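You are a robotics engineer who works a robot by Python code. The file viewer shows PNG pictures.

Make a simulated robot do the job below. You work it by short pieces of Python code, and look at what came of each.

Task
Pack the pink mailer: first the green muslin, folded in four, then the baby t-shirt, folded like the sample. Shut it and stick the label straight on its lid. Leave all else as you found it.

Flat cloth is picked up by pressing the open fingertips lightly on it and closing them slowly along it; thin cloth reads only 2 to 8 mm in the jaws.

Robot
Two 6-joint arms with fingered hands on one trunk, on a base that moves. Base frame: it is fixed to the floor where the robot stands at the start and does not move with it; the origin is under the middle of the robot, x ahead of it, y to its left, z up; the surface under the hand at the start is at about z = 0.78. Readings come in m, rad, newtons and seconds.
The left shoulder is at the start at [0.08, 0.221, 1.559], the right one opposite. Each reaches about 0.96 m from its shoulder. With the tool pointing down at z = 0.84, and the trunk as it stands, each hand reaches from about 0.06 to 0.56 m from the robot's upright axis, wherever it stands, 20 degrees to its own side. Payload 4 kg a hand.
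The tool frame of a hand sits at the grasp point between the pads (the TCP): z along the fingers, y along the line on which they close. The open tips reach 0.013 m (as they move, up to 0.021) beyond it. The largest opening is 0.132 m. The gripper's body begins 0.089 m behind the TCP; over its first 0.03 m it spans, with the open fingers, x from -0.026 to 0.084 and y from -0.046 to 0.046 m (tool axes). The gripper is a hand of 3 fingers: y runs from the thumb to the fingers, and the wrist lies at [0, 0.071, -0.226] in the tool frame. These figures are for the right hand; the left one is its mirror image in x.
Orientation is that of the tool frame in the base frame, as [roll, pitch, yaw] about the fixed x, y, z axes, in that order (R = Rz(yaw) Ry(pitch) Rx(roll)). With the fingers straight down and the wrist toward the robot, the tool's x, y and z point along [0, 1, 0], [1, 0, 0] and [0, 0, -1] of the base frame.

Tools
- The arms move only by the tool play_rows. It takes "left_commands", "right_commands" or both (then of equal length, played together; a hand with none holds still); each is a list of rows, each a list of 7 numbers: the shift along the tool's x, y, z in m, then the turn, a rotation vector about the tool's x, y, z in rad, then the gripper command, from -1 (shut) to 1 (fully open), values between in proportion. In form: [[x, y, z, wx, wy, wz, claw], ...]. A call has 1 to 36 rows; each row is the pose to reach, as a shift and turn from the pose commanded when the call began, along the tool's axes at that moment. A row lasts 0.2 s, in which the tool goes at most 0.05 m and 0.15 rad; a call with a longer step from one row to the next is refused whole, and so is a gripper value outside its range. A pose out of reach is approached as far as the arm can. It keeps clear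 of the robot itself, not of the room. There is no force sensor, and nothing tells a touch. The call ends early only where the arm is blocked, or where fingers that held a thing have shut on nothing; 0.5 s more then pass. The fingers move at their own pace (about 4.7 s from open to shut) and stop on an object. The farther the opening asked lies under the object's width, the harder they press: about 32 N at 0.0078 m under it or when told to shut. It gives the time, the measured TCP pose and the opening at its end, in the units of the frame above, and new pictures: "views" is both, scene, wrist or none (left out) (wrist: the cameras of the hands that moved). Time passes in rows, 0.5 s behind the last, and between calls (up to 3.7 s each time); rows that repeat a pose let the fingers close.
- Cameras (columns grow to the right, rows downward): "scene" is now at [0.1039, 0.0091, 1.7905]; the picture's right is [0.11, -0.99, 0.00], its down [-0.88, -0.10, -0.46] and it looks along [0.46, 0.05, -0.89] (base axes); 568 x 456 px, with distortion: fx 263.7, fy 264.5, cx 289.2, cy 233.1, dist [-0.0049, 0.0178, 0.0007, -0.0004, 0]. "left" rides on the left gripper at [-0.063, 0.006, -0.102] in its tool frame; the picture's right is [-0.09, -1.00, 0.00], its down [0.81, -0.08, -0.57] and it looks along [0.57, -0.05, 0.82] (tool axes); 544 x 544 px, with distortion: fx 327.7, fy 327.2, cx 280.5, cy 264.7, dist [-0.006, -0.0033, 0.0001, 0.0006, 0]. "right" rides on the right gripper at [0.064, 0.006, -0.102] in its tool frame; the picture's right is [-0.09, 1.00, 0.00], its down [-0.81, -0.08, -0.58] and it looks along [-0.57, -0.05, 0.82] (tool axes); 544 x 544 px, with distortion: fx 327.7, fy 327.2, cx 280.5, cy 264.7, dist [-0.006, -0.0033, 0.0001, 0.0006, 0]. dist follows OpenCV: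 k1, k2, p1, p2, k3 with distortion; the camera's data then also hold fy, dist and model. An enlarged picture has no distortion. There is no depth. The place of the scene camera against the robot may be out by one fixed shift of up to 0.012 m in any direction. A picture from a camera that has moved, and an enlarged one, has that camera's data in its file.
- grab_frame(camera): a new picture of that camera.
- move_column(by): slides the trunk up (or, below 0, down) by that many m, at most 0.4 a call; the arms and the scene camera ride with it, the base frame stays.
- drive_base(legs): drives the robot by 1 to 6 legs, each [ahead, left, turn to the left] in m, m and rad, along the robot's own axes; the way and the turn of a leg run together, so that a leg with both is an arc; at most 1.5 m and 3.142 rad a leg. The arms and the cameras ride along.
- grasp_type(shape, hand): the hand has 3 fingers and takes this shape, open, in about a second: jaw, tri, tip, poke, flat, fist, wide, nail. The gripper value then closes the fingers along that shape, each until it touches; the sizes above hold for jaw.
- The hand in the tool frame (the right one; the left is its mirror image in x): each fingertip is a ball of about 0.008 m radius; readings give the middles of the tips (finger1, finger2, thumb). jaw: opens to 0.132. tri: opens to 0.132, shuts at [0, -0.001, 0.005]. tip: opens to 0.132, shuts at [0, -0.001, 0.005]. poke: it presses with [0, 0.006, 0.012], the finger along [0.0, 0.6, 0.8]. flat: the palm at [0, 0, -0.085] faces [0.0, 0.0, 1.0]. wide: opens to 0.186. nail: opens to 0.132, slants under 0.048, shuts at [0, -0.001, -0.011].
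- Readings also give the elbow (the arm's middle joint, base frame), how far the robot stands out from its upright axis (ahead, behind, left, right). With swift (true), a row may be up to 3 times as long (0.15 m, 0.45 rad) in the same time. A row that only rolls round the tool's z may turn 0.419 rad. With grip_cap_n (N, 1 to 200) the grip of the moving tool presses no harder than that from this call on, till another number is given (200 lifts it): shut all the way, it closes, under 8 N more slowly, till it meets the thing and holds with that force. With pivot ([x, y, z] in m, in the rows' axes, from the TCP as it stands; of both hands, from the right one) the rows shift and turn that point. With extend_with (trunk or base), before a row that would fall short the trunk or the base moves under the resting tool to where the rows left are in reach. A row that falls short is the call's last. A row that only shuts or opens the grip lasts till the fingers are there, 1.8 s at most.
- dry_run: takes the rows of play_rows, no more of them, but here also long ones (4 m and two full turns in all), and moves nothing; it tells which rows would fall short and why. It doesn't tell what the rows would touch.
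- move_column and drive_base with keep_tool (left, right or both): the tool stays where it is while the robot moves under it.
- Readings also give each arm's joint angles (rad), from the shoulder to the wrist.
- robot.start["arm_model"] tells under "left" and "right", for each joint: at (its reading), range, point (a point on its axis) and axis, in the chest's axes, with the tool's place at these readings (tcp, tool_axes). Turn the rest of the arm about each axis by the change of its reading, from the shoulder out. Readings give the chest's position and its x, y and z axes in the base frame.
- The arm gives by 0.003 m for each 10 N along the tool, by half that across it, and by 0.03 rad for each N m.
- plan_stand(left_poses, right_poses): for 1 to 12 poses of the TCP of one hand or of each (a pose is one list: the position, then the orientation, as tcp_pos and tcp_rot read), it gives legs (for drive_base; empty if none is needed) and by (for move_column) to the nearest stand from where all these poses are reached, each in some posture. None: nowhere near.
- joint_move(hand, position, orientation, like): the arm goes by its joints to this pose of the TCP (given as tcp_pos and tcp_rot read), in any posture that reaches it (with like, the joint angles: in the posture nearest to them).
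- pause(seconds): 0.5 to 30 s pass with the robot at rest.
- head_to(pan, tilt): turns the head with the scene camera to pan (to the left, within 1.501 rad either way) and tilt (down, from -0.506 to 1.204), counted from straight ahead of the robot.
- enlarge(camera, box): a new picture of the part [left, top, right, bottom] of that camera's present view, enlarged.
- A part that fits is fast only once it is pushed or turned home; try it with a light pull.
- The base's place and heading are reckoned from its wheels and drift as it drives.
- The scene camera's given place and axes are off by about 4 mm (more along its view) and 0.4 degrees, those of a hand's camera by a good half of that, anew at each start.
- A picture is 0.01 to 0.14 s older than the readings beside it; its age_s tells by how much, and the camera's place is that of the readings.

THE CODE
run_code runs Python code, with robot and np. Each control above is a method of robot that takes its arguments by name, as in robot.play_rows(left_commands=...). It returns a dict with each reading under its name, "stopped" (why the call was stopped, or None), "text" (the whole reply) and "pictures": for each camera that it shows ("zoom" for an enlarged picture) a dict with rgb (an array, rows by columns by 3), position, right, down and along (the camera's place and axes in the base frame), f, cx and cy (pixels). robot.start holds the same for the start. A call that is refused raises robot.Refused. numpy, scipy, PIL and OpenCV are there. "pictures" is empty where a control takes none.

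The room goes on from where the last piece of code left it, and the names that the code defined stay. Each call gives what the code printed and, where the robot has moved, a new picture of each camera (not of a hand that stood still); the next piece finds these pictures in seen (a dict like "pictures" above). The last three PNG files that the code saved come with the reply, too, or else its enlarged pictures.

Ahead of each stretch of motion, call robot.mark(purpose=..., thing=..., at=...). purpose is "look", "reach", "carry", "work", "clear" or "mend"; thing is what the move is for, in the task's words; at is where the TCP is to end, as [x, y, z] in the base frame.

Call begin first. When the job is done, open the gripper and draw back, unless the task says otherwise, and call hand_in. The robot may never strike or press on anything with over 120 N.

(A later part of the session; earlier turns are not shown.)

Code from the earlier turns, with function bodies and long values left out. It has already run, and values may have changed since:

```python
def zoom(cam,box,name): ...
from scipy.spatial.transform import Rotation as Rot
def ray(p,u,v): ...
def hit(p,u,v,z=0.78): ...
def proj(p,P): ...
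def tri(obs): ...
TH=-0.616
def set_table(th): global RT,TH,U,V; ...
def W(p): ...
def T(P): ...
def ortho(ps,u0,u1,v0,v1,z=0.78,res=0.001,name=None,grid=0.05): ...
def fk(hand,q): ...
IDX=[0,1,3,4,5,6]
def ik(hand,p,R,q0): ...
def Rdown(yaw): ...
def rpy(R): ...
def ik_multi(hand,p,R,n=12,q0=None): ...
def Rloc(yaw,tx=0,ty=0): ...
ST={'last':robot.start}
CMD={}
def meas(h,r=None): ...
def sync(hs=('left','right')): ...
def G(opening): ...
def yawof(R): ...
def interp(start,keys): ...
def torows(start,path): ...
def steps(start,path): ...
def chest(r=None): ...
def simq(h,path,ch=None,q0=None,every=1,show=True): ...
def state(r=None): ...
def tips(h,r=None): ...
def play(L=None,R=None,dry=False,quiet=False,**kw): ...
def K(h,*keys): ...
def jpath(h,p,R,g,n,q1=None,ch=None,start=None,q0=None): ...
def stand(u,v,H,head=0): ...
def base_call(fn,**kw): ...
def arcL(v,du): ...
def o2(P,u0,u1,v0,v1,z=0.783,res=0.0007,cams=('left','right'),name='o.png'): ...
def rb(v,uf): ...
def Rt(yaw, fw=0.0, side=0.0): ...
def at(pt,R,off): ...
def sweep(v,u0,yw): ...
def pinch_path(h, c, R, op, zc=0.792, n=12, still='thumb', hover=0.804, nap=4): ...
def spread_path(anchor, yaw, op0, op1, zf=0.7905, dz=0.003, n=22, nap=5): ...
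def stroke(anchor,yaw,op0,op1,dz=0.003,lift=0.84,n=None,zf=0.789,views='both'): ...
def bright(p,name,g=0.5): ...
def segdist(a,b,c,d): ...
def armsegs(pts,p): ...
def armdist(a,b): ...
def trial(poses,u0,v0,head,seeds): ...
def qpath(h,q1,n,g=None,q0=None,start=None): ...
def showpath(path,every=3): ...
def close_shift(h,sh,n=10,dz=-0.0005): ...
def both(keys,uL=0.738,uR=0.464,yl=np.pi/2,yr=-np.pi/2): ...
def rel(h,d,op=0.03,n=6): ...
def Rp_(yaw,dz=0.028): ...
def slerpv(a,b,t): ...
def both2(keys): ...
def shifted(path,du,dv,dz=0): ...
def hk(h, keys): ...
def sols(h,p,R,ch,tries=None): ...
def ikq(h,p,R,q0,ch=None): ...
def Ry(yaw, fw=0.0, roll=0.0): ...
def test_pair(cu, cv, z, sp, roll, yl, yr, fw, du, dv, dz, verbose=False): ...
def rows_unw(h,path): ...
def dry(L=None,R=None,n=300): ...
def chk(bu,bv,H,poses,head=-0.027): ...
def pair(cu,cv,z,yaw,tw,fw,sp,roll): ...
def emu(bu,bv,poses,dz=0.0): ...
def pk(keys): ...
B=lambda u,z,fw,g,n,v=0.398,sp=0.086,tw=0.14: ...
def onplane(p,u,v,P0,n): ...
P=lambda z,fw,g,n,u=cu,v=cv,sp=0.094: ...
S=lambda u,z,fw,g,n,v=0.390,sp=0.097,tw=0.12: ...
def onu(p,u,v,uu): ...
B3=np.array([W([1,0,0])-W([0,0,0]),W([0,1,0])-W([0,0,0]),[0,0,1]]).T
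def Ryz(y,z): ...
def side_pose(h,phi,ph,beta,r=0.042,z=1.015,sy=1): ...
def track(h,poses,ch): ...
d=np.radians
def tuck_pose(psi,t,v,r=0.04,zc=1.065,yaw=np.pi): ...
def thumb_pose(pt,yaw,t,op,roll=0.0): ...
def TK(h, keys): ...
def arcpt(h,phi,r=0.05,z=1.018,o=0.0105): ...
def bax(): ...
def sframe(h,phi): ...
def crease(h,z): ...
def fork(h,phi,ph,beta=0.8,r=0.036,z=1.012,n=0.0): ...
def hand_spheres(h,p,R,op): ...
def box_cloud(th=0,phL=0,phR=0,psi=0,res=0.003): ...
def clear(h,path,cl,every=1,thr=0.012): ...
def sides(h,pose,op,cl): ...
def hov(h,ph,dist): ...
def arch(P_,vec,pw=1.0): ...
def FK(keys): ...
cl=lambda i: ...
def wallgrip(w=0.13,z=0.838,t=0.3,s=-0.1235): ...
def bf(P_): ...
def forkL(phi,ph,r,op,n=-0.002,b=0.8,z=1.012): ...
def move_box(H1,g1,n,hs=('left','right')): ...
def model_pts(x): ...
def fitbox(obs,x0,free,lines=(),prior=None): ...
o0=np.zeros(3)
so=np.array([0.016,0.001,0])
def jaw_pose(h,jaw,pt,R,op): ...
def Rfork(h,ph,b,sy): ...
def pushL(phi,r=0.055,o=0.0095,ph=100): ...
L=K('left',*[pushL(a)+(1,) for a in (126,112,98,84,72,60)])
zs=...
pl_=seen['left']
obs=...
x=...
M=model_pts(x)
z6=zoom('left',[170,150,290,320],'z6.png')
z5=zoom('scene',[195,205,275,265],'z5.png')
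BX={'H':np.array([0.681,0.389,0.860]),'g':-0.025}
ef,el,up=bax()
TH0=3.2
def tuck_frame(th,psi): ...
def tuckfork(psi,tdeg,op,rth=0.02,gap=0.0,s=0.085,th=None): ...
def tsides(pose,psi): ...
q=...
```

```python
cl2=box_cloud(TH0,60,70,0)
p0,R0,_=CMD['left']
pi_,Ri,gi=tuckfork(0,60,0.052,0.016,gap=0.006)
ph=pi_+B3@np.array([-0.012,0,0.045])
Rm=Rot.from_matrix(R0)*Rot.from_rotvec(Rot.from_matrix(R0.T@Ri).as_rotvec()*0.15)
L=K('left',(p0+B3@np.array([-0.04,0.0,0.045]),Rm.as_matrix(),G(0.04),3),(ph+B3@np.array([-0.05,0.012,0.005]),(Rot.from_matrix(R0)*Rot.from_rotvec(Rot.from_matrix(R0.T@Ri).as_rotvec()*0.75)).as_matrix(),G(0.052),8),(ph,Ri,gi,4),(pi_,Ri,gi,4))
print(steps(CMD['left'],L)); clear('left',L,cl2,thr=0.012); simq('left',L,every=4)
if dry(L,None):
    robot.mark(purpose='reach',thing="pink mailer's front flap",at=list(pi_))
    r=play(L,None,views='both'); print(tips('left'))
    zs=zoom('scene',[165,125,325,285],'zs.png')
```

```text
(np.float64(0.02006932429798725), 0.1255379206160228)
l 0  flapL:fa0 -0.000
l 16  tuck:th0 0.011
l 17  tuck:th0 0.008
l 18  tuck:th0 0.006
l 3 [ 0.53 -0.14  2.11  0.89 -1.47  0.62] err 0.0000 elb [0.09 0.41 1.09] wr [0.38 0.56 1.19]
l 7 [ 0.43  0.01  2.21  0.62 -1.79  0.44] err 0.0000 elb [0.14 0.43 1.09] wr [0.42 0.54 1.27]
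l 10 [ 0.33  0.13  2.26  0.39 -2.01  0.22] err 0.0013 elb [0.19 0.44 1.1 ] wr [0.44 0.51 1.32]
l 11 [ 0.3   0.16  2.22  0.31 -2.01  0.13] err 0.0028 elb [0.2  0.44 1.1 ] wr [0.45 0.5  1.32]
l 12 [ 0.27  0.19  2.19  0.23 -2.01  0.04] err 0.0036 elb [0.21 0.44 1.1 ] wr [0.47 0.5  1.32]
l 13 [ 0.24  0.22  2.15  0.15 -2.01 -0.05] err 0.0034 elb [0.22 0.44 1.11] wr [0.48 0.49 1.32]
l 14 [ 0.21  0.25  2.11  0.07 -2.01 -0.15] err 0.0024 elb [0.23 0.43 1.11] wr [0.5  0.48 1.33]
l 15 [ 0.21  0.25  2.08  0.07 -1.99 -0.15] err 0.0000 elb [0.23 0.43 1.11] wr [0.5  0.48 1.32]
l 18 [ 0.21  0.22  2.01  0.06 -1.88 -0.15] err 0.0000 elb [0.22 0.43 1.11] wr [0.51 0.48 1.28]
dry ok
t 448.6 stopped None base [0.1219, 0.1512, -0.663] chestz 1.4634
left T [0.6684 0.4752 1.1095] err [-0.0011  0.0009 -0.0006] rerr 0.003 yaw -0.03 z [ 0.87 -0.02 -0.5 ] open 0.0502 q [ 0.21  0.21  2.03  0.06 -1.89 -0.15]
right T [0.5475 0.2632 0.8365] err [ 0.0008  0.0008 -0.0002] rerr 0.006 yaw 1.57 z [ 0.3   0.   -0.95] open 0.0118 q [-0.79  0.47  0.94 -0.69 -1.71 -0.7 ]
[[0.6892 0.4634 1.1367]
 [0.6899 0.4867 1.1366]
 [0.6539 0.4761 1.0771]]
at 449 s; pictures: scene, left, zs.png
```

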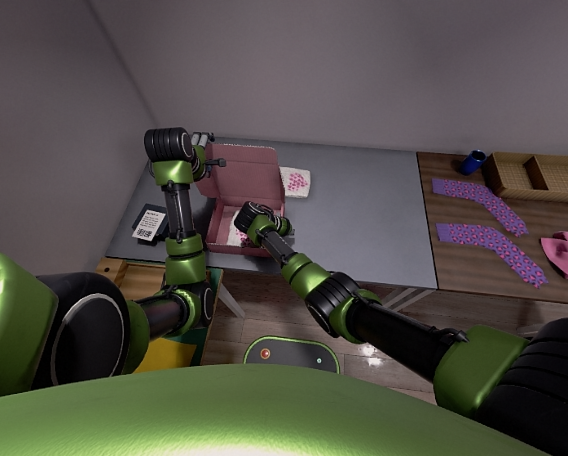

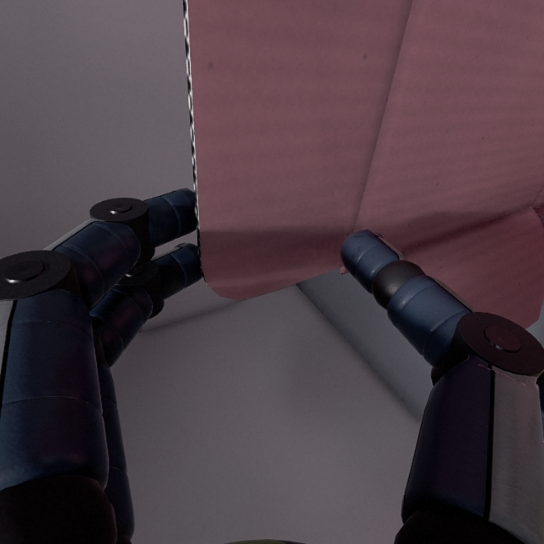

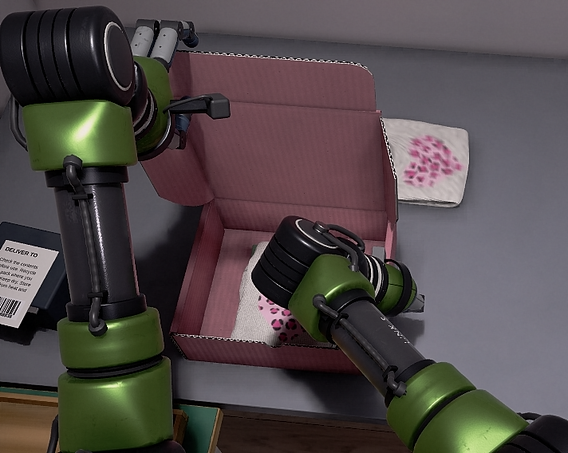

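```python
pl_=seen['left']; print(T(pl_['position']))
print('crease',T(hit(pl_,412,2,1.063)),T(hit(pl_,358,205,1.063)),T(hit(pl_,342,272,1.063)))
print('edge at u=.667',onu(pl_,186,5,0.667),onu(pl_,200,240,0.667))
print('hinge L',T(hit(pl_,536,207,0.862)))
print(tuck_frame(TH0,0)[0]+0.085*el)
```

```text
[0.5802 0.4138 1.1652]
crease [0.6752 0.3989 1.063 ] [0.6786 0.4706 1.063 ] [0.6792 0.5078 1.063 ]
edge at u=.667 [0.667  0.4082 1.1389] [0.667  0.4658 1.1391]
hinge L [0.6832 0.5045 0.862 ]
[0.6718 0.4743 1.0627]
at 449 s; pictures: none, as the robot has not moved
```

```python
BX['H']=np.array([0.682,0.389,0.865])
ks=[(0,60,0.036,0.015,3),(7,64,0.032,0.016,1),(14,68,0.028,0.017,1),(21,73,0.025,0.018,1),(30,79,0.021,0.020,1),(40,86,0.018,0.022,1),(50,93,0.015,0.024,1),(60,100,0.013,0.027,1),(70,104,0.012,0.031,1)]
L=K('left',*[tuckfork(*k[:4])+(k[4],) for k in ks])
# from here on the fingers push by position
def tuckpush(psi,tdeg,op,r):
    C,et,en=tuck_frame(TH0,psi); t=d(tdeg)
    R=Ryz(np.cos(t)*ef+np.sin(t)*up,np.sin(t)*ef-np.cos(t)*up)
    return jaw_pose('left','f',C+0.085*el+r*et-0.0095*en,R,op)
L+=interp(L[-1],[tuckpush(a,104,0.012,0.046)+(1,) for a in (72,80,88,95)])
print(steps(CMD['left'],L))
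for p,R,g in L[::2]: print(np.round(T(p),3),round((g+1)*0.066,3))
if dry(L,None):
    robot.mark(purpose='work',thing="pink mailer's front flap",at=list(L[-1][0]))
    r=play(L,None,views='both'); print(tips('left'))
    zs=zoom('scene',[165,125,325,285],'zs.png')
```

```text
(np.float64(0.0075347081273049316), 0.12217304763960322)
[0.67  0.474 1.109] 0.047
[0.673 0.474 1.108] 0.036
[0.664 0.474 1.104] 0.028
[0.654 0.475 1.099] 0.021
[0.643 0.475 1.091] 0.015
[0.633 0.475 1.081] 0.012
[0.628 0.475 1.068] 0.012
[0.625 0.475 1.056] 0.012
dry ok
t 452.2 stopped None base [0.1219, 0.1512, -0.663] chestz 1.4634
left T [0.6245 0.4759 1.0577] err [-0.0009  0.0005  0.0017] rerr 0.009 yaw 3.13 z [ 0.97 -0.02  0.25] open 0.0118 q [ 0.28 -0.24  1.87  0.44 -0.56 -0.5 ]
right T [0.5473 0.2631 0.8366] err [ 0.0007  0.0007 -0.0001] rerr 0.006 yaw 1.57 z [ 0.3   0.   -0.95] open 0.0118 q [-0.79  0.47  0.93 -0.69 -1.71 -0.7 ]
[[0.6255 0.4638 1.0759]
 [0.6272 0.4882 1.0756]
 [0.6314 0.4756 1.0454]]
at 452 s; pictures: scene, left, zs.png
```

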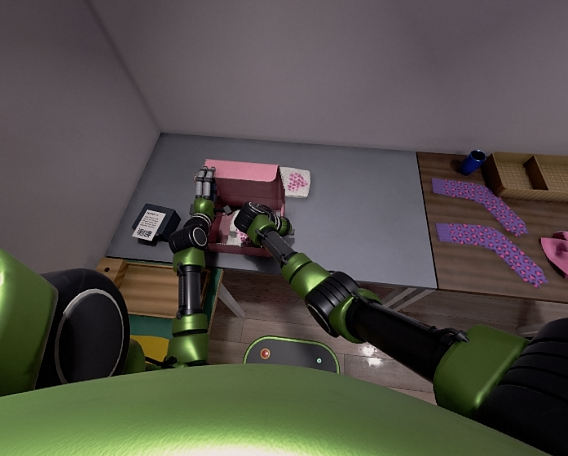

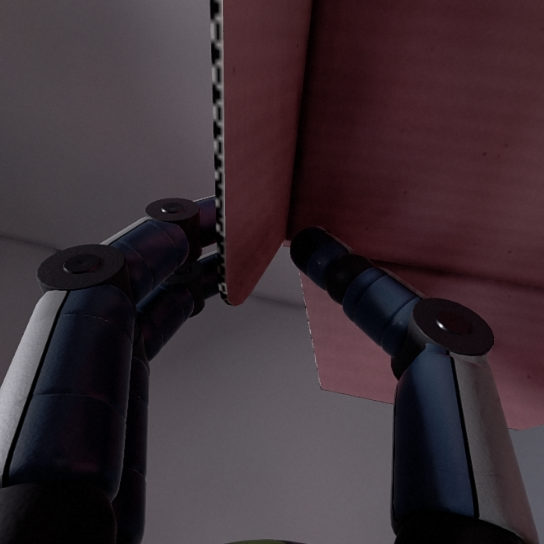

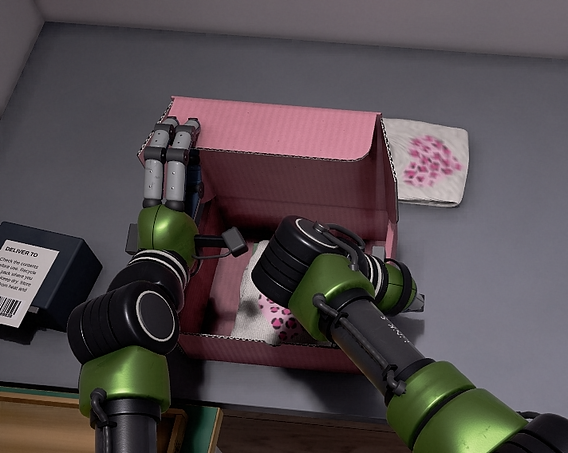

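```python
p0,R0,_=CMD['left']
Rq=tuckpush(60,92,0.03,0.046)[1]
L=K('left',(W([0.620,0.475,1.078]),tuckpush(60,98,0.03,0.046)[1],G(0.026),3),(W([0.598,0.477,1.098]),Rq,G(0.036),3),(W([0.560,0.49,1.10]),Rq,G(0.03),3))
if dry(L,None):
    robot.mark(purpose='clear',thing="pink mailer's front flap",at=list(L[-1][0]))
    r=play(L,None,views='both')
    zs=zoom('scene',[165,125,325,285],'zs.png')
```

```text
dry ok
t 454.6 stopped None base [0.1219, 0.1512, -0.663] chestz 1.4634
left T [0.5599 0.4904 1.0996] err [-0.0001  0.0004 -0.0004] rerr 0.004 yaw 3.04 z [ 1.   -0.02  0.04] open 0.0307 q [ 0.4  -0.36  2.23  0.34 -1.02 -0.42]
right T [0.5474 0.2631 0.8366] err [ 0.0008  0.0008 -0.0001] rerr 0.005 yaw 1.57 z [ 0.3   0.   -0.95] open 0.0118 q [-0.79  0.47  0.93 -0.69 -1.71 -0.7 ]
at 455 s; pictures: scene, left, zs.png
```

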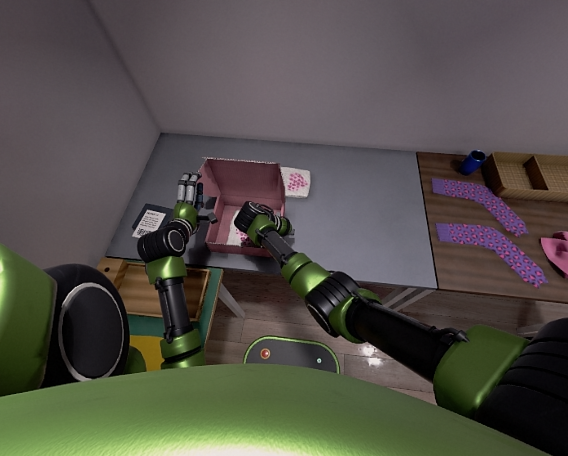

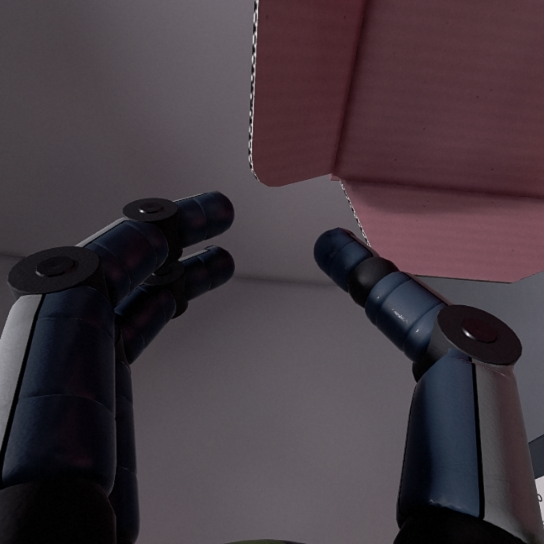

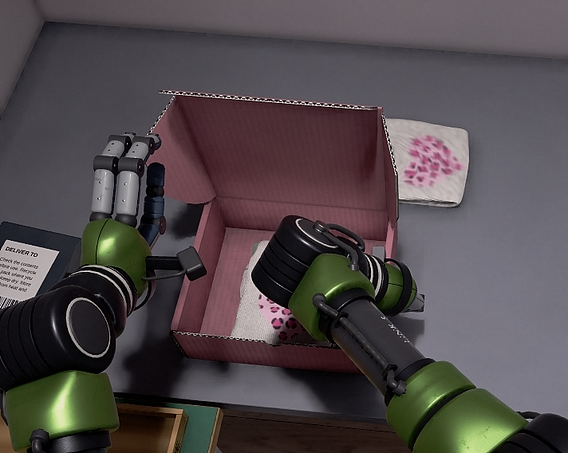

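```python
BX={'H':np.array([0.681,0.390,0.861]),'g':-0.025}; ef,el,up=bax()
def lid_axes(th):
    return np.cos(d(th))*up-np.sin(d(th))*ef, -np.cos(d(th))*ef-np.sin(d(th))*up
def Rside(h,fwd=0.5,inw=0.5):
    sg=1 if h=='left' else -1
    z=fwd*ef-sg*inw*el-np.sqrt(1-fwd**2-inw**2)*up
    return Ryz(-ef,z)
opS=0.012
def side_tip(h,th,phi,R,hh=0.145,r=0.042,gap=0.0):
    sg=1 if h=='left' else -1; eh,ew=lid_axes(th); ph=d(phi)
    es=sg*np.cos(ph)*el+np.sin(ph)*ew; eo=sg*np.sin(ph)*el-np.cos(ph)*ew
    pt=BX['H']+sg*0.1175*el+hh*eh+r*es+(0.0095+gap)*eo
    return W(pt)-R@np.array([sg*0.012,opS/2+0.008,0.003]),R,G(opS)
def parts(h,pose,cl,key):
    nm,c,rr=hand_spheres(h,pose[0],pose[1],(pose[2]+1)*0.066); dd=cl[key].query(c)[0]-rr-0.0015; o=np.argsort(dd)[:3]
    return [(nm[j],round(float(dd[j]),4)) for j in o]
for fwd,inw in ((0.45,0.55),(0.3,0.55)):
  for h,q,p0_ in (('left',[0.5,0,0,1.8,0.8,-1.1,2.4],60),('right',[-0.5,0.3,0,1.4,-0.2,-0.9,-2.4],70)):
    R=Rside(h,fwd,inw)
    for th,phi in ((4,p0_),(4,100),(35,100),(64,100)):
        ps=side_tip(h,th,phi,R); q,e=ikq(h,ps[0],ps[1],q); c_=box_cloud(th,phi,phi,42)
        print(fwd,h,th,phi,np.round(q[IDX],2),round(e,3),parts(h,ps,c_,'flapL' if h=='left' else 'flapR'),parts(h,ps,c_,'tuck')[0],parts(h,ps,c_,'walls')[0])
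```

```text
0.45 left 4 60 [ 0.61  0.22  1.55  1.03 -0.99  2.76] 0.0 [('fb1', -0.0039), ('fb1', -0.0029), ('fb0', -0.0021)] ('brk', 0.0607) ('fa0', 0.1233)
0.45 left 4 100 [ 0.58  0.16  1.63  1.   -0.96  2.8 ] 0.0 [('fb0', -0.0005), ('fb0', 0.0047), ('fb1', 0.01)] ('brk', 0.0402) ('fa0', 0.1172)
0.45 left 35 100 [ 0.67  0.    1.68  1.11 -0.99  2.64] 0.0 [('fb0', -0.0004), ('fb0', 0.0039), ('fb1', 0.0085)] ('brk', 0.0401) ('fa0', 0.07)
0.45 left 64 100 [ 0.72 -0.04  1.52  1.24 -0.96  2.39] 0.0 [('fb0', -0.0004), ('fb0', 0.0031), ('fb1', 0.0065)] ('fb2', 0.028) ('fa0', 0.0057)
0.45 right 4 70 [-0.44  0.12  1.67 -0.28 -0.57 -2.14] 0.0 [('fb0', -0.0003), ('fb1', -0.0003), ('fb0', -0.0003)] ('brk', 0.0563) ('fa0', 0.1214)
0.45 right 4 100 [-0.49  0.13  1.66 -0.37 -0.58 -2.05] 0.0 [('fb0', -0.0005), ('fb0', 0.0047), ('fb1', 0.01)] ('brk', 0.0402) ('fa0', 0.1172)
0.45 right 35 100 [-0.57 -0.03  1.71 -0.58 -0.52 -1.82] 0.0 [('fb0', -0.0004), ('fb0', 0.0039), ('fb1', 0.0085)] ('brk', 0.0401) ('fa0', 0.07)
0.45 right 64 100 [-0.62 -0.08  1.56 -0.93 -0.4  -1.43] 0.0 [('fb0', -0.0004), ('fb0', 0.0031), ('fb1', 0.0065)] ('fb2', 0.028) ('fa0', 0.0057)
0.3 left 4 60 [ 0.59  0.31  1.5   0.91 -1.13  2.81] 0.0 [('fb1', -0.0016), ('fb1', -0.0014), ('fb0', -0.0009)] ('brk', 0.0563) ('fa0', 0.1244)
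0.3 left 4 100 [ 0.55  0.24  1.59  0.88 -1.12  2.86] 0.0 [('fb0', -0.0004), ('fb0', 0.0051), ('th0', 0.0092)] ('brk', 0.0311) ('fa0', 0.1182)
0.3 left 35 100 [ 0.64  0.08  1.65  0.96 -1.12  2.72] 0.0 [('fb0', -0.0004), ('fb0', 0.0043), ('fb1', 0.009)] ('fb2', 0.0384) ('fa0', 0.071)
0.3 left 64 100 [ 0.68  0.02  1.52  1.06 -1.06  2.51] 0.0 [('fb0', -0.0003), ('fb0', 0.0034), ('fb1', 0.0071)] ('fb2', 0.0277) ('fa0', 0.0068)
0.3 right 4 70 [-0.4   0.2   1.64 -0.03 -0.73 -2.41] 0.0 [('fb0', -0.0003), ('fb0', 0.0007), ('fb1', 0.0017)] ('brk', 0.0506) ('fa0', 0.1224)
0.3 right 4 100 [-0.45  0.21  1.63 -0.1  -0.73 -2.34] 0.0 [('fb0', -0.0004), ('fb0', 0.0051), ('th0', 0.0092)] ('brk', 0.0311) ('fa0', 0.1182)
0.3 right 35 100 [-0.52  0.04  1.71 -0.21 -0.64 -2.21] 0.0 [('fb0', -0.0004), ('fb0', 0.0043), ('fb1', 0.009)] ('fb2', 0.0384) ('fa0', 0.071)
0.3 right 64 100 [-0.56 -0.03  1.58 -0.37 -0.47 -2.03] 0.0 [('fb0', -0.0003), ('fb0', 0.0034), ('fb1', 0.0071)] ('fb2', 0.0277) ('fa0', 0.0068)
at 455 s; pictures: none, as the robot has not moved
```

```python
RS={h:Rside(h,0.32,0.55) for h in ('left','right')}
cl3=box_cloud(4,60,70,42)
pL_,RL_,gL_=side_tip('left',4,60,RS['left'],hh=0.15,gap=0.028); pR_,RR_,gR_=side_tip('right',4,70,RS['right'],hh=0.15,gap=0.024)
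ql,e1=ikq('left',pL_,RL_,[0.6,0.3,0,1.5,0.9,-1.1,2.8]); qr,e2=ikq('right',pR_,RR_,[-0.4,0.2,0,1.6,0,-0.7,-2.4])
L=arch(qpath('left',ql,27,gL_),[-0.03,0.02,0.0])
p0,R0,_=CMD['right']
R1=K('right',(p0+[0,0,0.001],None,G(0.032),4),(p0+B3@np.array([-0.016,0,0.055]),None,G(0.032),4))
q1,_=ikq('right',R1[-1][0],R0,ST['last']['right_joint angles'])
Rr=R1+arch(qpath('right',qr,19,gR_,q0=q1,start=R1[-1]),[-0.02,-0.03,0.0])
print(steps(CMD['left'],L),steps(CMD['right'],Rr))
showpath(L,4); showpath(Rr,4)
clear('left',L,cl3,thr=0.018); clear('right',Rr[7:],cl3,thr=0.018)
dry(L,Rr)
```

```text
(np.float64(0.018323082866085454), 0.1365587993806888) (np.float64(0.018823805796396646), 0.0991847480977032)
3 [0.576 0.557 1.079] z [ 0.96  0.27 -0.04] yaw 1.76
7 [0.584 0.612 1.043] z [ 0.85  0.47 -0.25] yaw 1.87
11 [0.589 0.643 1.003] z [ 0.69  0.5  -0.52] yaw 2.03
15 [0.598 0.646 0.971] z [ 0.52  0.35 -0.78] yaw 2.28
19 [0.615 0.626 0.96 ] z [ 0.39  0.06 -0.92] yaw 2.62
23 [0.643 0.596 0.977] z [ 0.31 -0.3  -0.9 ] yaw 3.03
26 [0.67  0.575 1.008] z [ 0.31 -0.56 -0.77] yaw -2.97
3 [0.547 0.262 0.838] z [ 0.3   0.   -0.95] yaw 1.57
7 [0.531 0.262 0.892] z [ 0.3   0.   -0.95] yaw 1.57
11 [0.534 0.257 0.89 ] z [ 0.17  0.25 -0.95] yaw 1.90
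15 [0.546 0.249 0.905] z [ 0.1   0.41 -0.91] yaw 2.26
19 [0.572 0.239 0.933] z [ 0.1   0.5  -0.86] yaw 2.59
23 [0.614 0.228 0.971] z [ 0.2   0.54 -0.82] yaw 2.83
26 [0.651 0.213 1.008] z [ 0.33  0.54 -0.77] yaw 2.92
r 0  walls:fa0 0.017
r 1  walls:fa0 0.015
r 2  walls:fa0 0.015
r 3  walls:fa0 0.015
r 4  walls:fa0 0.017
r 13  flapR:th0 0.013
r 14  flapR:th0 0.013
r 15  flapR:fb0 0.005
r 16  flapR:fb0 -0.002
r 17  flapR:fb0 0.005
r 18  flapR:fb0 0.014
dry ok
at 455 s; pictures: scene
```

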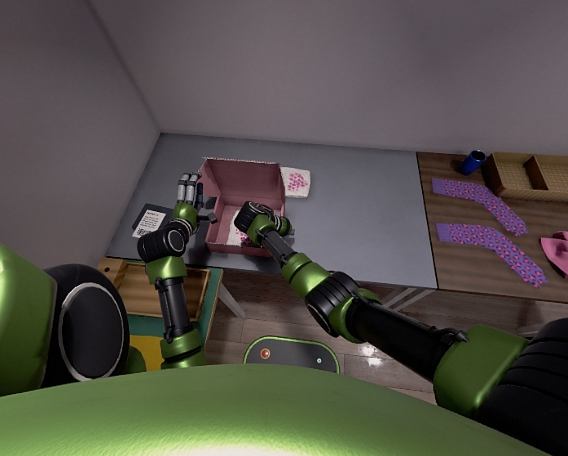

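```python
Rr=R1+arch(qpath('right',qr,19,gR_,q0=q1,start=R1[-1]),[-0.01,-0.05,0.015],pw=1.4)
L=arch(qpath('left',ql,27,gL_),[-0.025,0.0,0.03])
clear('left',L,cl3,thr=0.015); clear('right',Rr[9:],cl3,thr=0.015); print(steps(CMD['right'],Rr))
if dry(L,Rr):
    robot.mark(purpose='reach',thing="pink mailer's side flaps",at=list(pL_))
    r=play(L,Rr,views='both'); print(tips('left'),tips('right'))
    zs=zoom('scene',[165,125,325,285],'zs.png')
```

```text
r 14  flapR:fb0 0.015
(np.float64(0.014936560539013433), 0.0991847480977032)
dry ok
t 460.6 stopped None base [0.1219, 0.1512, -0.663] chestz 1.4634
left T [0.6694 0.5764 1.008 ] err [-0.0005  0.0011 -0.0004] rerr 0.006 yaw -2.97 z [ 0.31 -0.56 -0.77] open 0.0121 q [ 0.63  0.35  1.44  0.95 -1.13  2.78]
right T [0.6508 0.2138 1.0075] err [ 0.0003  0.0005 -0.0002] rerr 0.004 yaw 2.92 z [ 0.34  0.54 -0.77] open 0.0118 q [-0.36  0.18  1.68  0.   -0.73 -2.45]
[[0.6583 0.5816 0.9939]
 [0.6566 0.5613 1.0077]
 [0.686  0.5774 1.009 ]] [[0.6394 0.2095 0.9934]
 [0.6401 0.2292 1.0071]
 [0.6664 0.2128 1.0085]]
at 461 s; pictures: scene, right, left, zs.png
```

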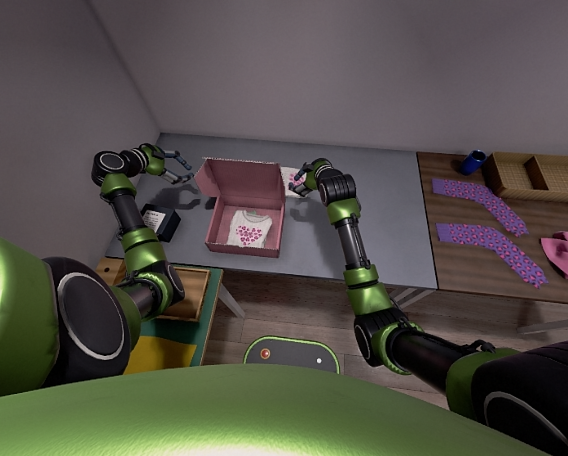

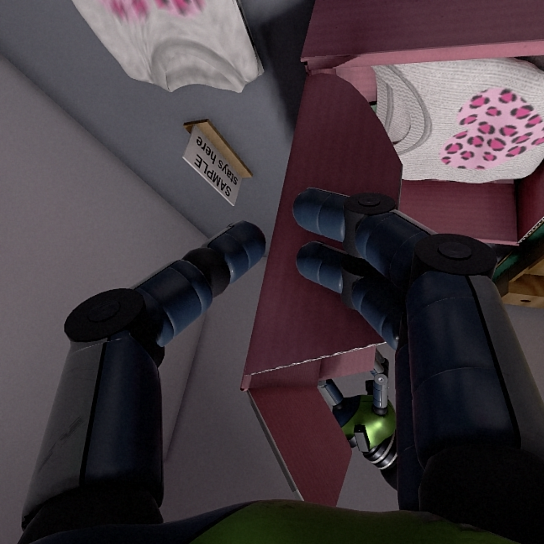

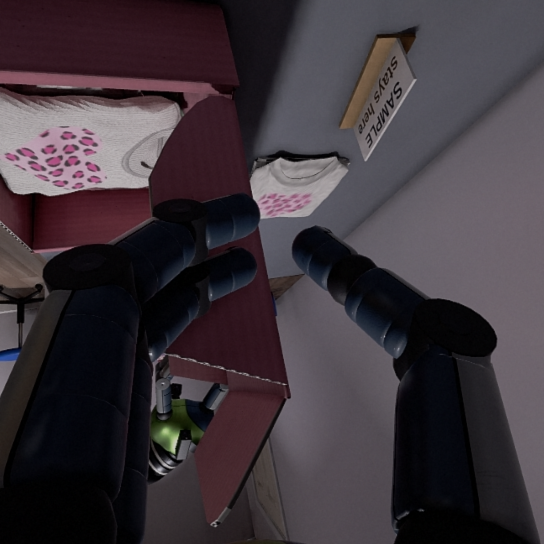

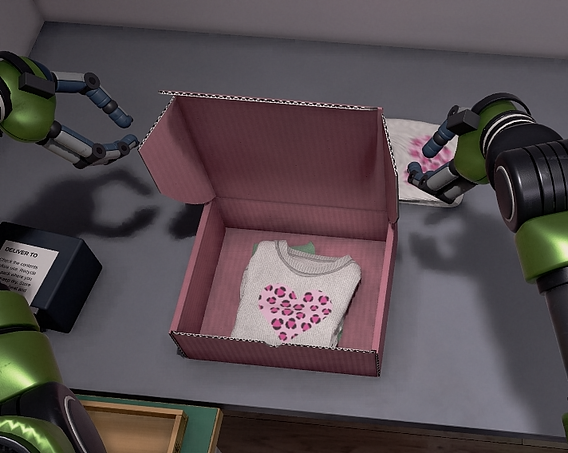

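```python
pl_,pr_=seen['left'],seen['right']
so=np.array([0.016,0.001,0])
obs=[('creaseL',pl_,288,396,o0),('rootL',pl_,286,385,o0),('tipL',pl_,165,354,o0),('c2L',pl_,149,180,o0),('farL',pl_,238,84,o0),
     ('creaseR',pr_,242,387,o0),('rootR',pr_,249,374,o0),('tipR',pr_,385,342,o0),('c2R',pr_,401,168,o0),('farR',pr_,305,58,o0),
     ('tuckL',pl_,213,524,o0),
     ('nearL',zs,170,333,so),('nearR',zs,380,352,so),('tipL',zs,139,153,so),('tipR',zs,398,191,so)]
x=fitbox(obs,[0.68,0.392,0.861,0,0,0,0,1.2,1.2,0.7],[0,1,2,3,6,7,8,9],lines=[('farL','nearL',pl_,5,66,o0),('farR','nearR',pr_,540,39,o0)])
M=model_pts(x)
for nm,p,u,v,off in obs: print(nm,np.round(proj(p,W(M[nm]+off)).ravel()-[u,v],1),end='; ')
print()
print('far L',T(hit(pl_,238,84,0.861)),T(hit(pl_,5,66,0.861)),'far R',T(hit(pr_,305,58,0.861)),T(hit(pr_,540,39,0.861)))
print('scene near',T(hit(zs,170,333,0.861))-so,T(hit(zs,380,352,0.861))-so,'far',T(hit(zs,204,204,0.861))-so,T(hit(zs,396,221,0.861))-so)
```

```text
H [0.6814 0.3835 0.8618] yaw,roll,pitch,th,phL,phR,psi [-1.7  0.   0.   1.8 63.7 73.9 43. ] rms 0.0031
creaseL [0.6 1.3]; rootL [-0.5 -5.1]; tipL [-5.3 -5.8]; c2L [ -2.6 -13.5]; farL [-1.   1.8]; creaseR [4.5 9.1]; rootR [1.4 2.7]; tipR [13.2  2. ]; c2R [ 11.1 -15.8]; farR [ 3.  -0.6]; tuckL [ 0.9 -1.6]; nearL [ 1.6 -0.8]; nearR [-2.1 -1.5]; tipL [ 3.5 -0.3]; tipR [ -3.8 -15.3]; 
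far L [0.686  0.5123 0.861 ] [0.5534 0.5196 0.861 ] far R [0.68   0.2564 0.861 ] [0.553 0.26  0.861]
scene near [0.4775 0.5197 0.861 ] [0.4693 0.2591 0.861 ] far [0.6713 0.5151 0.861 ] [0.6613 0.2539 0.861 ]
at 461 s; pictures: none, as the robot has not moved
```

```python
BX={'H':np.array([0.682,0.384,0.861]),'g':-0.03}; ef,el,up=bax()
RS={h:Rside(h,0.32,0.55) for h in ('left','right')}
def SP(keys):  # (th,phL,phR,gap,n)
    return [K(h,*[side_tip(h,k[0],k[1+i],RS[h],hh=0.15,r=0.044,gap=k[3])+(k[4],) for k in keys]) for i,h in enumerate(('left','right'))]
keys=[(2,62,72,0.004,3),(2,62,72,0,1)]+[(2,62+36*t,72+32*t,0,1) for t in np.linspace(1/7,1,7)]+[(a,98,104,0,1) for a in (5,9,14,19,24)]
L,Rr=SP(keys)
if dry(L,Rr):
    robot.mark(purpose='work',thing="pink mailer's lid",at=list(side_tip('left',64,100,RS['left'])[0]))
    r=play(L,Rr,views='both'); print(tips('left'),tips('right'))
    zs=zoom('scene',[165,125,325,285],'zs.png')
```

```text
dry ok
t 464.5 stopped None base [0.1219, 0.1512, -0.663] chestz 1.4634
left T [0.5967 0.5219 0.9782] err [ 0.0004  0.0005 -0.0006] rerr 0.006 yaw -2.97 z [ 0.31 -0.56 -0.77] open 0.0115 q [ 0.61  0.1   1.7   0.94 -1.12  2.79]
right T [0.589  0.2566 0.9785] err [ 0.0007 -0.0001 -0.0002] rerr 0.002 yaw 2.92 z [ 0.34  0.54 -0.77] open 0.0121 q [-0.5   0.06  1.74 -0.21 -0.69 -2.22]
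[[0.5857 0.5272 0.9641]
 [0.585  0.5064 0.9765]
 [0.6119 0.522  0.979 ]] [[0.5776 0.2523 0.9644]
 [0.5779 0.2715 0.9789]
 [0.6047 0.2556 0.9795]]
at 465 s; pictures: scene, right, left, zs.png
```

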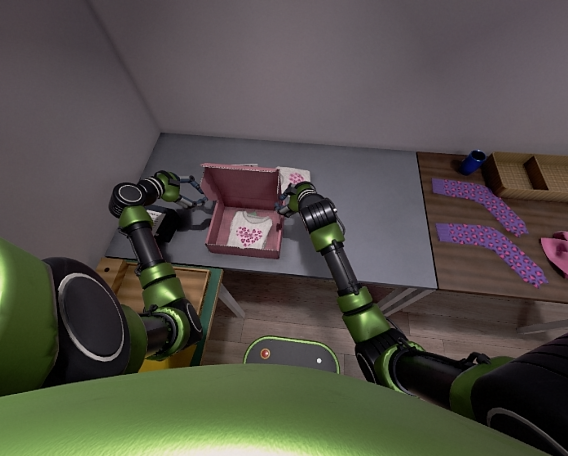

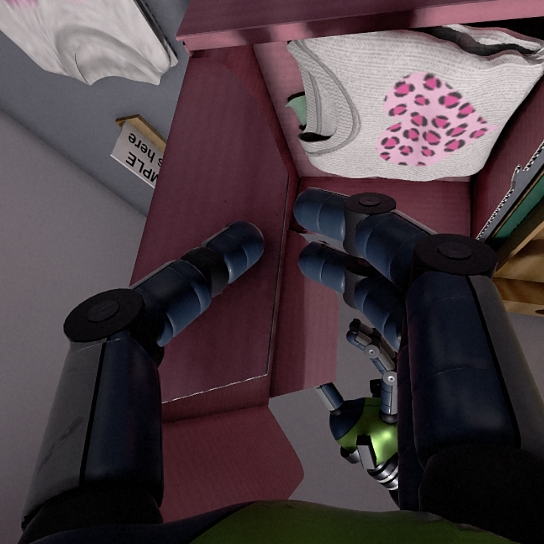

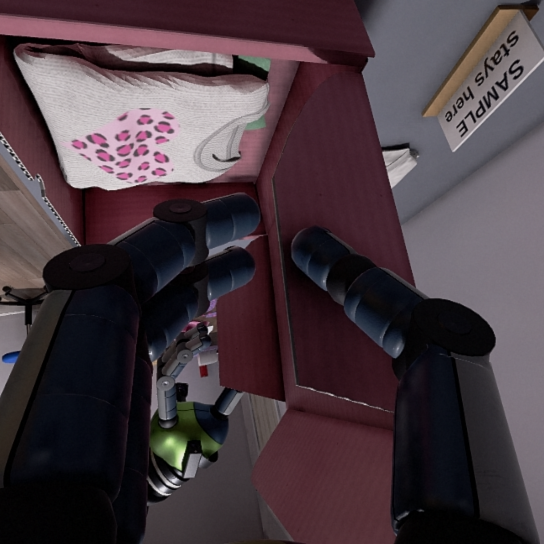

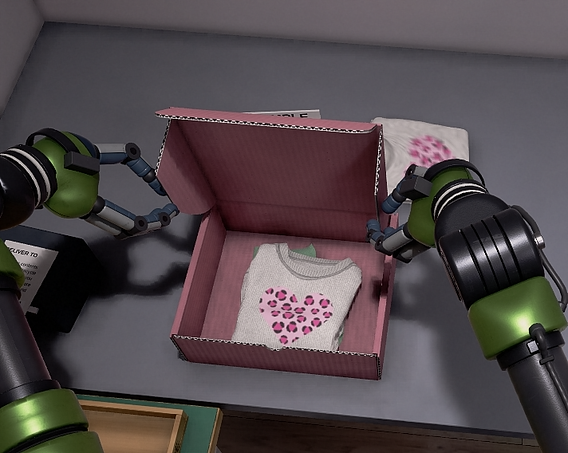

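```python
pl_,pr_=seen['left'],seen['right']
obs=[('tipL',pl_,297,385,o0),('c2L',pl_,272,176,o0),('farL',pl_,375,55,o0),('tipR',pl_,220,386,o0),('creaseR',pl_,287,402,o0),
     ('tipR',pr_,268,375,o0),('c2R',pr_,289,176,o0),('farR',pr_,177,36,o0),('tipL',pr_,336,382,o0),('creaseL',pr_,269,398,o0),
     ('nearL',zs,170,335,so),('nearR',zs,379,355,so),('tuckL',zs,158,113,so),('tuckR',zs,372,128,so)]
x=fitbox(obs,[0.68,0.385,0.861,0,0,0,0.1,1.5,1.5,0.7],[0,1,2,3,6,7,8,9],lines=[('farL','nearL',pl_,5,33,o0),('farR','nearR',pr_,540,15,o0)])
M=model_pts(x)
for nm,p,u,v,off in obs: print(nm,np.round(proj(p,W(M[nm]+off)).ravel()-[u,v],1),end='; ')
print({k:np.round(v,3) for k,v in M.items() if k in('creaseL','tipL','creaseR','tipR','c2L','c2R')})
for nm,a_,b_ in [('tipL',(297,385),(336,382)),('tipR',(220,386),(268,375))]:
    P_,e=tri([(pl_,*a_),(pr_,*b_)]); print(nm,np.round(T(P_),4),np.round(e,4))
```

```text
H [0.6772 0.3802 0.8615] yaw,roll,pitch,th,phL,phR,psi [-2.2  0.   0.   6.2 88.8 96.6 40.6] rms 0.0025
tipL [-2.1 -7. ]; c2L [-0.7 -1.4]; farL [-1.3  2.5]; tipR [ 4.7 -2.8]; creaseR [2.4 6.6]; tipR [5.1 2.6]; c2R [ 6.1 -6.9]; farR [ 3.1 -3.7]; tipL [-0.3 -0.6]; creaseL [-1.8  9.7]; nearL [ 2.3 -0.6]; nearR [-0.5 -0.6]; tuckL [-1.  -1.3]; tuckR [-5.1  1. ]; {'creaseL': array([0.66 , 0.498, 1.064]), 'tipL': array([0.596, 0.502, 1.024]), 'c2L': array([0.606, 0.502, 0.934]), 'creaseR': array([0.651, 0.264, 1.064]), 'tipR': array([0.587, 0.274, 1.024]), 'c2R': array([0.597, 0.274, 0.934])}
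tipL [0.5954 0.5048 1.0257] [0.001 0.001]
tipR [0.5837 0.2575 1.0247] [0.0016 0.0016]
at 465 s; pictures: none, as the robot has not moved
```

```python
BX={'H':np.array([0.6775,0.381,0.861]),'g':-0.038}; ef,el,up=bax()
def straddle(h,th,hh=0.165,out=0.0,op=0.044,b=0.55,ang=0.56,back=0.0,wf=0.045,phi=98):
    sg=1 if h=='left' else -1; eh,ew=lid_axes(th); eo=sg*el
    y=np.cos(ang)*ew+np.sin(ang)*eo; z=np.sin(b)*(np.sin(ang)*ew-np.cos(ang)*eo)-np.cos(b)*eh
    R=Ryz(y,z)
    sf=(0.0095+wf*np.cos(d(phi)))/np.sin(d(phi))
    pt=BX['H']+(0.1175+sf+out)*eo+hh*eh+(wf-back)*ew
    return W(pt)-R@np.array([sg*0.012,op/2+0.008,0.004]),R,G(op)
def lidcoords(h,pose,th):
    sg=1 if h=='left' else -1; eh,ew=lid_axes(th); nm,c,rr=hand_spheres(h,pose[0],pose[1],(pose[2]+1)*0.066); o=[]
    for k in ('th0','fa0','fb0'):
        q_=c[nm.index(k)]-BX['H']; o.append((k,np.round([q_@ew,sg*q_@el-0.1175,q_@eh],3).tolist()))
    return o
for b in (0.45,0.65):
  for h,q in (('left',[0.5,0,0,1.8,0.8,-1.1,2.4]),('right',[-0.5,0.3,0,1.4,-0.2,-0.9,-2.6])):
    for th,hh,out in ((6,0.17,0.06),(6,0.17,0),(25,0.16,0),(45,0.15,0),(66,0.15,0)):
        ps=straddle(h,th,hh,out,b=b); q,e=ikq(h,ps[0],ps[1],q); c_=box_cloud(th,98,98,42)
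        print(b,h,th,np.round(q[IDX],2),round(e,3),parts(h,ps,c_,'lid')[0],parts(h,ps,c_,'tuck')[0],parts(h,ps,c_,'walls')[0])
    print(lidcoords(h,ps,66))
```

```text
0.45 left 6 [ 0.52  0.62  1.2   0.86 -1.65  2.35] 0.0 ('th0', 0.0324) ('th1', 0.0461) ('th0', 0.1585)
0.45 left 6 [ 0.42  0.54  1.34  0.84 -1.62  2.46] 0.0 ('th0', 0.003) ('th1', 0.0195) ('fa0', 0.1462)
0.45 left 25 [ 0.52  0.24  1.65  1.02 -1.49  2.2 ] 0.0 ('th0', 0.003) ('th2', 0.0227) ('fa0', 0.1126)
0.45 left 45 [ 0.64  0.01  1.69  1.31 -1.36  1.72] 0.0 ('th0', 0.003) ('th2', 0.0217) ('fb0', 0.0648)
0.45 left 66 [ 0.76 -0.09  1.47  1.65 -1.43  1.11] 0.0 ('th0', 0.003) ('th2', 0.0217) ('fb0', 0.0104)
[('th0', [-0.012, -0.02, 0.145]), ('fa0', [0.034, 0.022, 0.14]), ('fb0', [0.045, 0.003, 0.15])]
0.45 right 6 [-0.33  0.44  1.54  0.33 -1.24 -3.  ] 0.051 ('th0', 0.0324) ('th1', 0.0461) ('th0', 0.1585)
0.45 right 6 [-0.42  0.49  1.44  0.31 -1.17 -3.  ] 0.037 ('th0', 0.003) ('th1', 0.0195) ('fa0', 0.1462)
0.45 right 25 [-0.55  0.2   1.72  0.07 -0.85 -3.  ] 0.039 ('th0', 0.003) ('th2', 0.0227) ('fa0', 0.1126)
0.45 right 45 [-0.65 -0.04  1.72 -0.19 -0.33 -3.  ] 0.025 ('th0', 0.003) ('th2', 0.0217) ('fb0', 0.0648)
0.45 right 66 [-0.64 -0.13  1.53 -0.4   0.23 -3.  ] 0.009 ('th0', 0.003) ('th2', 0.0217) ('fb0', 0.0104)
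[('th0', [-0.012, -0.02, 0.145]), ('fa0', [0.034, 0.022, 0.14]), ('fb0', [0.045, 0.003, 0.15])]
0.65 left 6 [ 0.54  0.74  0.92  0.96 -1.68  2.35] 0.0 ('th0', 0.0312) ('th0', 0.0493) ('th0', 0.1563)
0.65 left 6 [ 0.46  0.64  1.1   0.96 -1.66  2.46] 0.0 ('th0', 0.0023) ('th1', 0.0235) ('fa0', 0.1419)
0.65 left 25 [ 0.55  0.34  1.46  1.12 -1.59  2.24] 0.0 ('th0', 0.0023) ('th2', 0.028) ('fa0', 0.1081)
0.65 left 45 [ 0.65  0.13  1.53  1.34 -1.52  1.81] 0.0 ('th0', 0.0023) ('th2', 0.0292) ('fa0', 0.0625)
0.65 left 66 [ 0.76  0.03  1.37  1.59 -1.58  1.26] 0.0 ('th0', 0.0023) ('th2', 0.0292) ('fb0', 0.0104)
[('th0', [-0.012, -0.021, 0.143]), ('fa0', [0.035, 0.019, 0.135]), ('fb0', [0.045, 0.003, 0.15])]
0.65 right 6 [-0.26  0.45  1.48  0.52 -1.23 -3.  ] 0.054 ('th0', 0.0312) ('th0', 0.0493) ('th0', 0.1563)
0.65 right 6 [-0.35  0.5   1.39  0.51 -1.15 -3.  ] 0.042 ('th0', 0.0023) ('th1', 0.0235) ('fa0', 0.1419)
0.65 right 25 [-0.48  0.21  1.69  0.26 -0.87 -3.  ] 0.054 ('th0', 0.0023) ('th2', 0.028) ('fa0', 0.1081)
0.65 right 45 [-0.63 -0.03  1.72 -0.05 -0.33 -3.  ] 0.052 ('th0', 0.0023) ('th2', 0.0292) ('fa0', 0.0625)
0.65 right 66 [-0.54 -0.11  1.52 -1.02  0.35 -2.29] 0.0 ('th0', 0.0023) ('th2', 0.0292) ('fb0', 0.0104)
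[('th0', [-0.012, -0.021, 0.143]), ('fa0', [0.035, 0.019, 0.135]), ('fb0', [0.045, 0.003, 0.15])]
at 465 s; pictures: none, as the robot has not moved
```

```python
def straddle(h,th,hh=0.165,out=0.0,b=0.55,ang=0.5,lean=0.0,wf=0.045,phi=98,tgap=0.002,dop=0.0):
    # lean: fingers lower than thumb (hand leans toward the inside of the lid)
    sg=1 if h=='left' else -1; eh,ew=lid_axes(th); eo=sg*el
    yh=np.cos(ang)*ew+np.sin(ang)*eo; zh=np.sin(ang)*ew-np.cos(ang)*eo
    y=np.cos(lean)*yh-np.sin(lean)*eh; dn=-np.cos(lean)*eh-np.sin(lean)*yh
    R=Ryz(y,np.sin(b)*zh+np.cos(b)*dn); Rt_=B3.T@R
    dd=(wf+0.0095+tgap-sg*0.012*(Rt_[:,0]@ew))/(Rt_[:,1]@ew); op=dd-0.017+dop
    sf=(0.0095+wf*np.cos(d(phi)))/np.sin(d(phi))
    pt=BX['H']+(0.1175+sf+out)*eo+hh*eh+wf*ew
    return W(pt)-R@np.array([sg*0.012,op/2+0.008,0.004]),R,G(op)
hd=ST['last']['robot x, y, heading'][2]-TH
def trial(bu,bv,Hc,ang,b,leans,show=False):
    ch=stand(bu,bv,Hc,hd); res=[]
    for h,q in (('left',[0.5,0,0,1.8,0.8,-1.1,2.4]),('right',[-0.5,0.3,0,1.4,-0.2,-0.9,-2.6])):
        m=9; 
        for (th,hh,out),ln in zip(((6,0.165,0.05),(6,0.165,0),(25,0.155,0),(45,0.15,0),(66,0.15,0)),leans):
            ps=straddle(h,th,hh,out,b=b,ang=ang,lean=ln); q,e=ikq(h,ps[0],ps[1],q,ch)
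            mm=min(3-abs(q[6]),2.01-abs(q[5]),abs(q[5])-0.15,q[3]-0.45,q[1]+0.38,2.86-abs(q[4]))-10*e; m=min(m,mm)
            if show:
                c_=box_cloud(th,98,98,42); print(h,th,np.round(q[IDX],2),round(e,3),round((ps[2]+1)*0.066,3),parts(h,ps,c_,'lid')[0],parts(h,ps,c_,'tuck')[0],parts(h,ps,c_,'walls')[0],lidcoords(h,ps,th)[0])
        res.append(round(m,2))
    return res
for bu,bv in ((0.012,0.194),(0.06,0.12),(0.1,0.08),(0.12,0.04),(0.12,0.14)):
    for ang,b,leans in ((0.45,0.5,(0,0,0,0,0)),(0.45,0.3,(0,0,0,0,0)),(0.45,0.5,(0.3,0.3,0.2,0.0,-0.2)),(0.45,0.3,(0,0,0,-0.2,-0.4))):
        print(bu,bv,ang,b,leans,trial(bu,bv,1.463,ang,b,leans))
```

```text
0.012 0.194 0.45 0.5 (0, 0, 0, 0, 0) [np.float64(0.34), np.float64(-0.32)]
0.012 0.194 0.45 0.3 (0, 0, 0, 0, 0) [np.float64(0.23), np.float64(-0.43)]
0.012 0.194 0.45 0.5 (0.3, 0.3, 0.2, 0.0, -0.2) [np.float64(0.3), np.float64(-0.51)]
0.012 0.194 0.45 0.3 (0, 0, 0, -0.2, -0.4) [np.float64(0.19), np.float64(-0.28)]
0.06 0.12 0.45 0.5 (0, 0, 0, 0, 0) [np.float64(0.3), np.float64(-0.36)]
0.06 0.12 0.45 0.3 (0, 0, 0, 0, 0) [np.float64(0.29), np.float64(-0.0)]
0.06 0.12 0.45 0.5 (0.3, 0.3, 0.2, 0.0, -0.2) [np.float64(0.34), np.float64(-0.25)]
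0.06 0.12 0.45 0.3 (0, 0, 0, -0.2, -0.4) [np.float64(0.21), np.float64(-0.0)]
0.1 0.08 0.45 0.5 (0, 0, 0, 0, 0) [np.float64(0.18), np.float64(0.07)]
0.1 0.08 0.45 0.3 (0, 0, 0, 0, 0) [np.float64(0.27), np.float64(0.11)]
0.1 0.08 0.45 0.5 (0.3, 0.3, 0.2, 0.0, -0.2) [np.float64(0.25), np.float64(-0.08)]
0.1 0.08 0.45 0.3 (0, 0, 0, -0.2, -0.4) [np.float64(0.23), np.float64(0.11)]
0.12 0.04 0.45 0.5 (0, 0, 0, 0, 0) [np.float64(0.1), np.float64(0.16)]
0.12 0.04 0.45 0.3 (0, 0, 0, 0, 0) [np.float64(0.21), np.float64(0.19)]
0.12 0.04 0.45 0.5 (0.3, 0.3, 0.2, 0.0, -0.2) [np.float64(0.2), np.float64(0.05)]
0.12 0.04 0.45 0.3 (0, 0, 0, -0.2, -0.4) [np.float64(0.23), np.float64(0.19)]
0.12 0.14 0.45 0.5 (0, 0, 0, 0, 0) [np.float64(0.21), np.float64(-0.45)]
0.12 0.14 0.45 0.3 (0, 0, 0, 0, 0) [np.float64(0.16), np.float64(0.03)]
0.12 0.14 0.45 0.5 (0.3, 0.3, 0.2, 0.0, -0.2) [np.float64(0.22), np.float64(-0.2)]
0.12 0.14 0.45 0.3 (0, 0, 0, -0.2, -0.4) [np.float64(0.07), np.float64(0.03)]
at 465 s; pictures: none, as the robot has not moved
```

```python
print(trial(0.11,0.06,1.463,0.47,0.32,(0,0,0,-0.1,-0.25),show=True))
L=K('left',(CMD['left'][0]+B3@(0.03*el+0.008*ef),None,G(0.025),3),(CMD['left'][0]+B3@(0.075*el+0.035*ef+0.025*up),None,G(0.045),4))
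Rr=K('right',(CMD['right'][0]+B3@(-0.03*el+0.008*ef),None,G(0.025),3),(CMD['right'][0]+B3@(-0.075*el+0.035*ef+0.025*up),None,G(0.045),4))
cl4=box_cloud(6,62,72,42); clear('left',L[3:],cl4,thr=0.012); clear('right',Rr[3:],cl4,thr=0.012)
if dry(L,Rr):
    robot.mark(purpose='mend',thing="pink mailer's lid (new hold)",at=list(L[-1][0]))
    r=play(L,Rr,quiet=True)
    r=base_call(robot.drive_base,legs=[[0.104,-0.129,0.0]],keep_tool='both')
    print(T(np.array(list(r['robot x, y, heading'][:2])+[0])))
    sync()
    Pz={c:robot.grab_frame(camera=c)['pictures'][c] for c in ('left','right')}
    zs=zoom('scene',[120,135,280,295],'zs.png')
```

```text
left 6 [ 0.79  0.51  1.4   0.85 -1.77  2.22] 0.0 0.041 ('th0', 0.0296) ('th1', 0.0421) ('th0', 0.1545) ('th0', [-0.012, 0.037, 0.161])
left 6 [ 0.72  0.42  1.55  0.84 -1.76  2.31] 0.0 0.041 ('th0', 0.002) ('th1', 0.017) ('fa0', 0.1442) ('th0', [-0.012, -0.013, 0.161])
left 25 [ 0.89  0.17  1.73  1.09 -1.65  2.02] 0.0 0.041 ('th0', 0.002) ('th2', 0.0179) ('fa0', 0.1104) ('th0', [-0.012, -0.013, 0.151])
left 45 [ 1.04  0.    1.72  1.29 -1.58  1.66] 0.0 0.041 ('th0', 0.0021) ('fb2', 0.0161) ('fb0', 0.0648) ('th0', [-0.012, -0.013, 0.14])
left 66 [ 1.15 -0.08  1.55  1.48 -1.57  1.26] 0.0 0.043 ('th0', 0.0021) ('fb2', 0.0095) ('fb0', 0.0104) ('th0', [-0.012, -0.013, 0.131])
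right 6 [-0.66  0.37  1.63  0.09 -1.17 -2.88] 0.0 0.041 ('th0', 0.0296) ('th1', 0.0421) ('th0', 0.1545) ('th0', [-0.012, 0.037, 0.161])
right 6 [-0.73  0.45  1.5   0.03 -1.12 -2.8 ] 0.0 0.041 ('th0', 0.002) ('th1', 0.017) ('fa0', 0.1442) ('th0', [-0.011, -0.013, 0.161])
right 25 [-0.9   0.21  1.69 -0.33 -0.85 -2.66] 0.0 0.041 ('th0', 0.002) ('th2', 0.0179) ('fa0', 0.1104) ('th0', [-0.012, -0.013, 0.151])
right 45 [-1.07  0.08  1.63 -0.91 -0.68 -2.26] 0.0 0.041 ('th0', 0.0021) ('fb2', 0.0161) ('fb0', 0.0648) ('th0', [-0.012, -0.013, 0.14])
right 66 [-1.21  0.08  1.37 -1.56 -0.77 -1.7 ] 0.0 0.043 ('th0', 0.0021) ('fb2', 0.0095) ('fb0', 0.0104) ('th0', [-0.012, -0.013, 0.131])
[np.float64(0.24), np.float64(0.12)]
r 0  flapR:fb0 0.009
dry ok
t 470.6 stopped None base [0.1287, -0.0123, -0.663] chestz 1.4634
left T [0.6322 0.5987 1.0034] err [0. 0. 0.] rerr 0.000 yaw -2.97 z [ 0.31 -0.56 -0.77] open 0.0425 q [ 1.02  0.39  1.38  1.1  -1.44  2.54]
right T [0.6189 0.1844 1.004 ] err [0. 0. 0.] rerr 0.000 yaw 2.92 z [ 0.34  0.54 -0.77] open 0.0425 q [-0.72  0.01  1.88 -0.45 -0.83 -1.97]
[0.1122 0.0643 0.    ]
at 471 s; pictures: scene, right, left, zs.png
```

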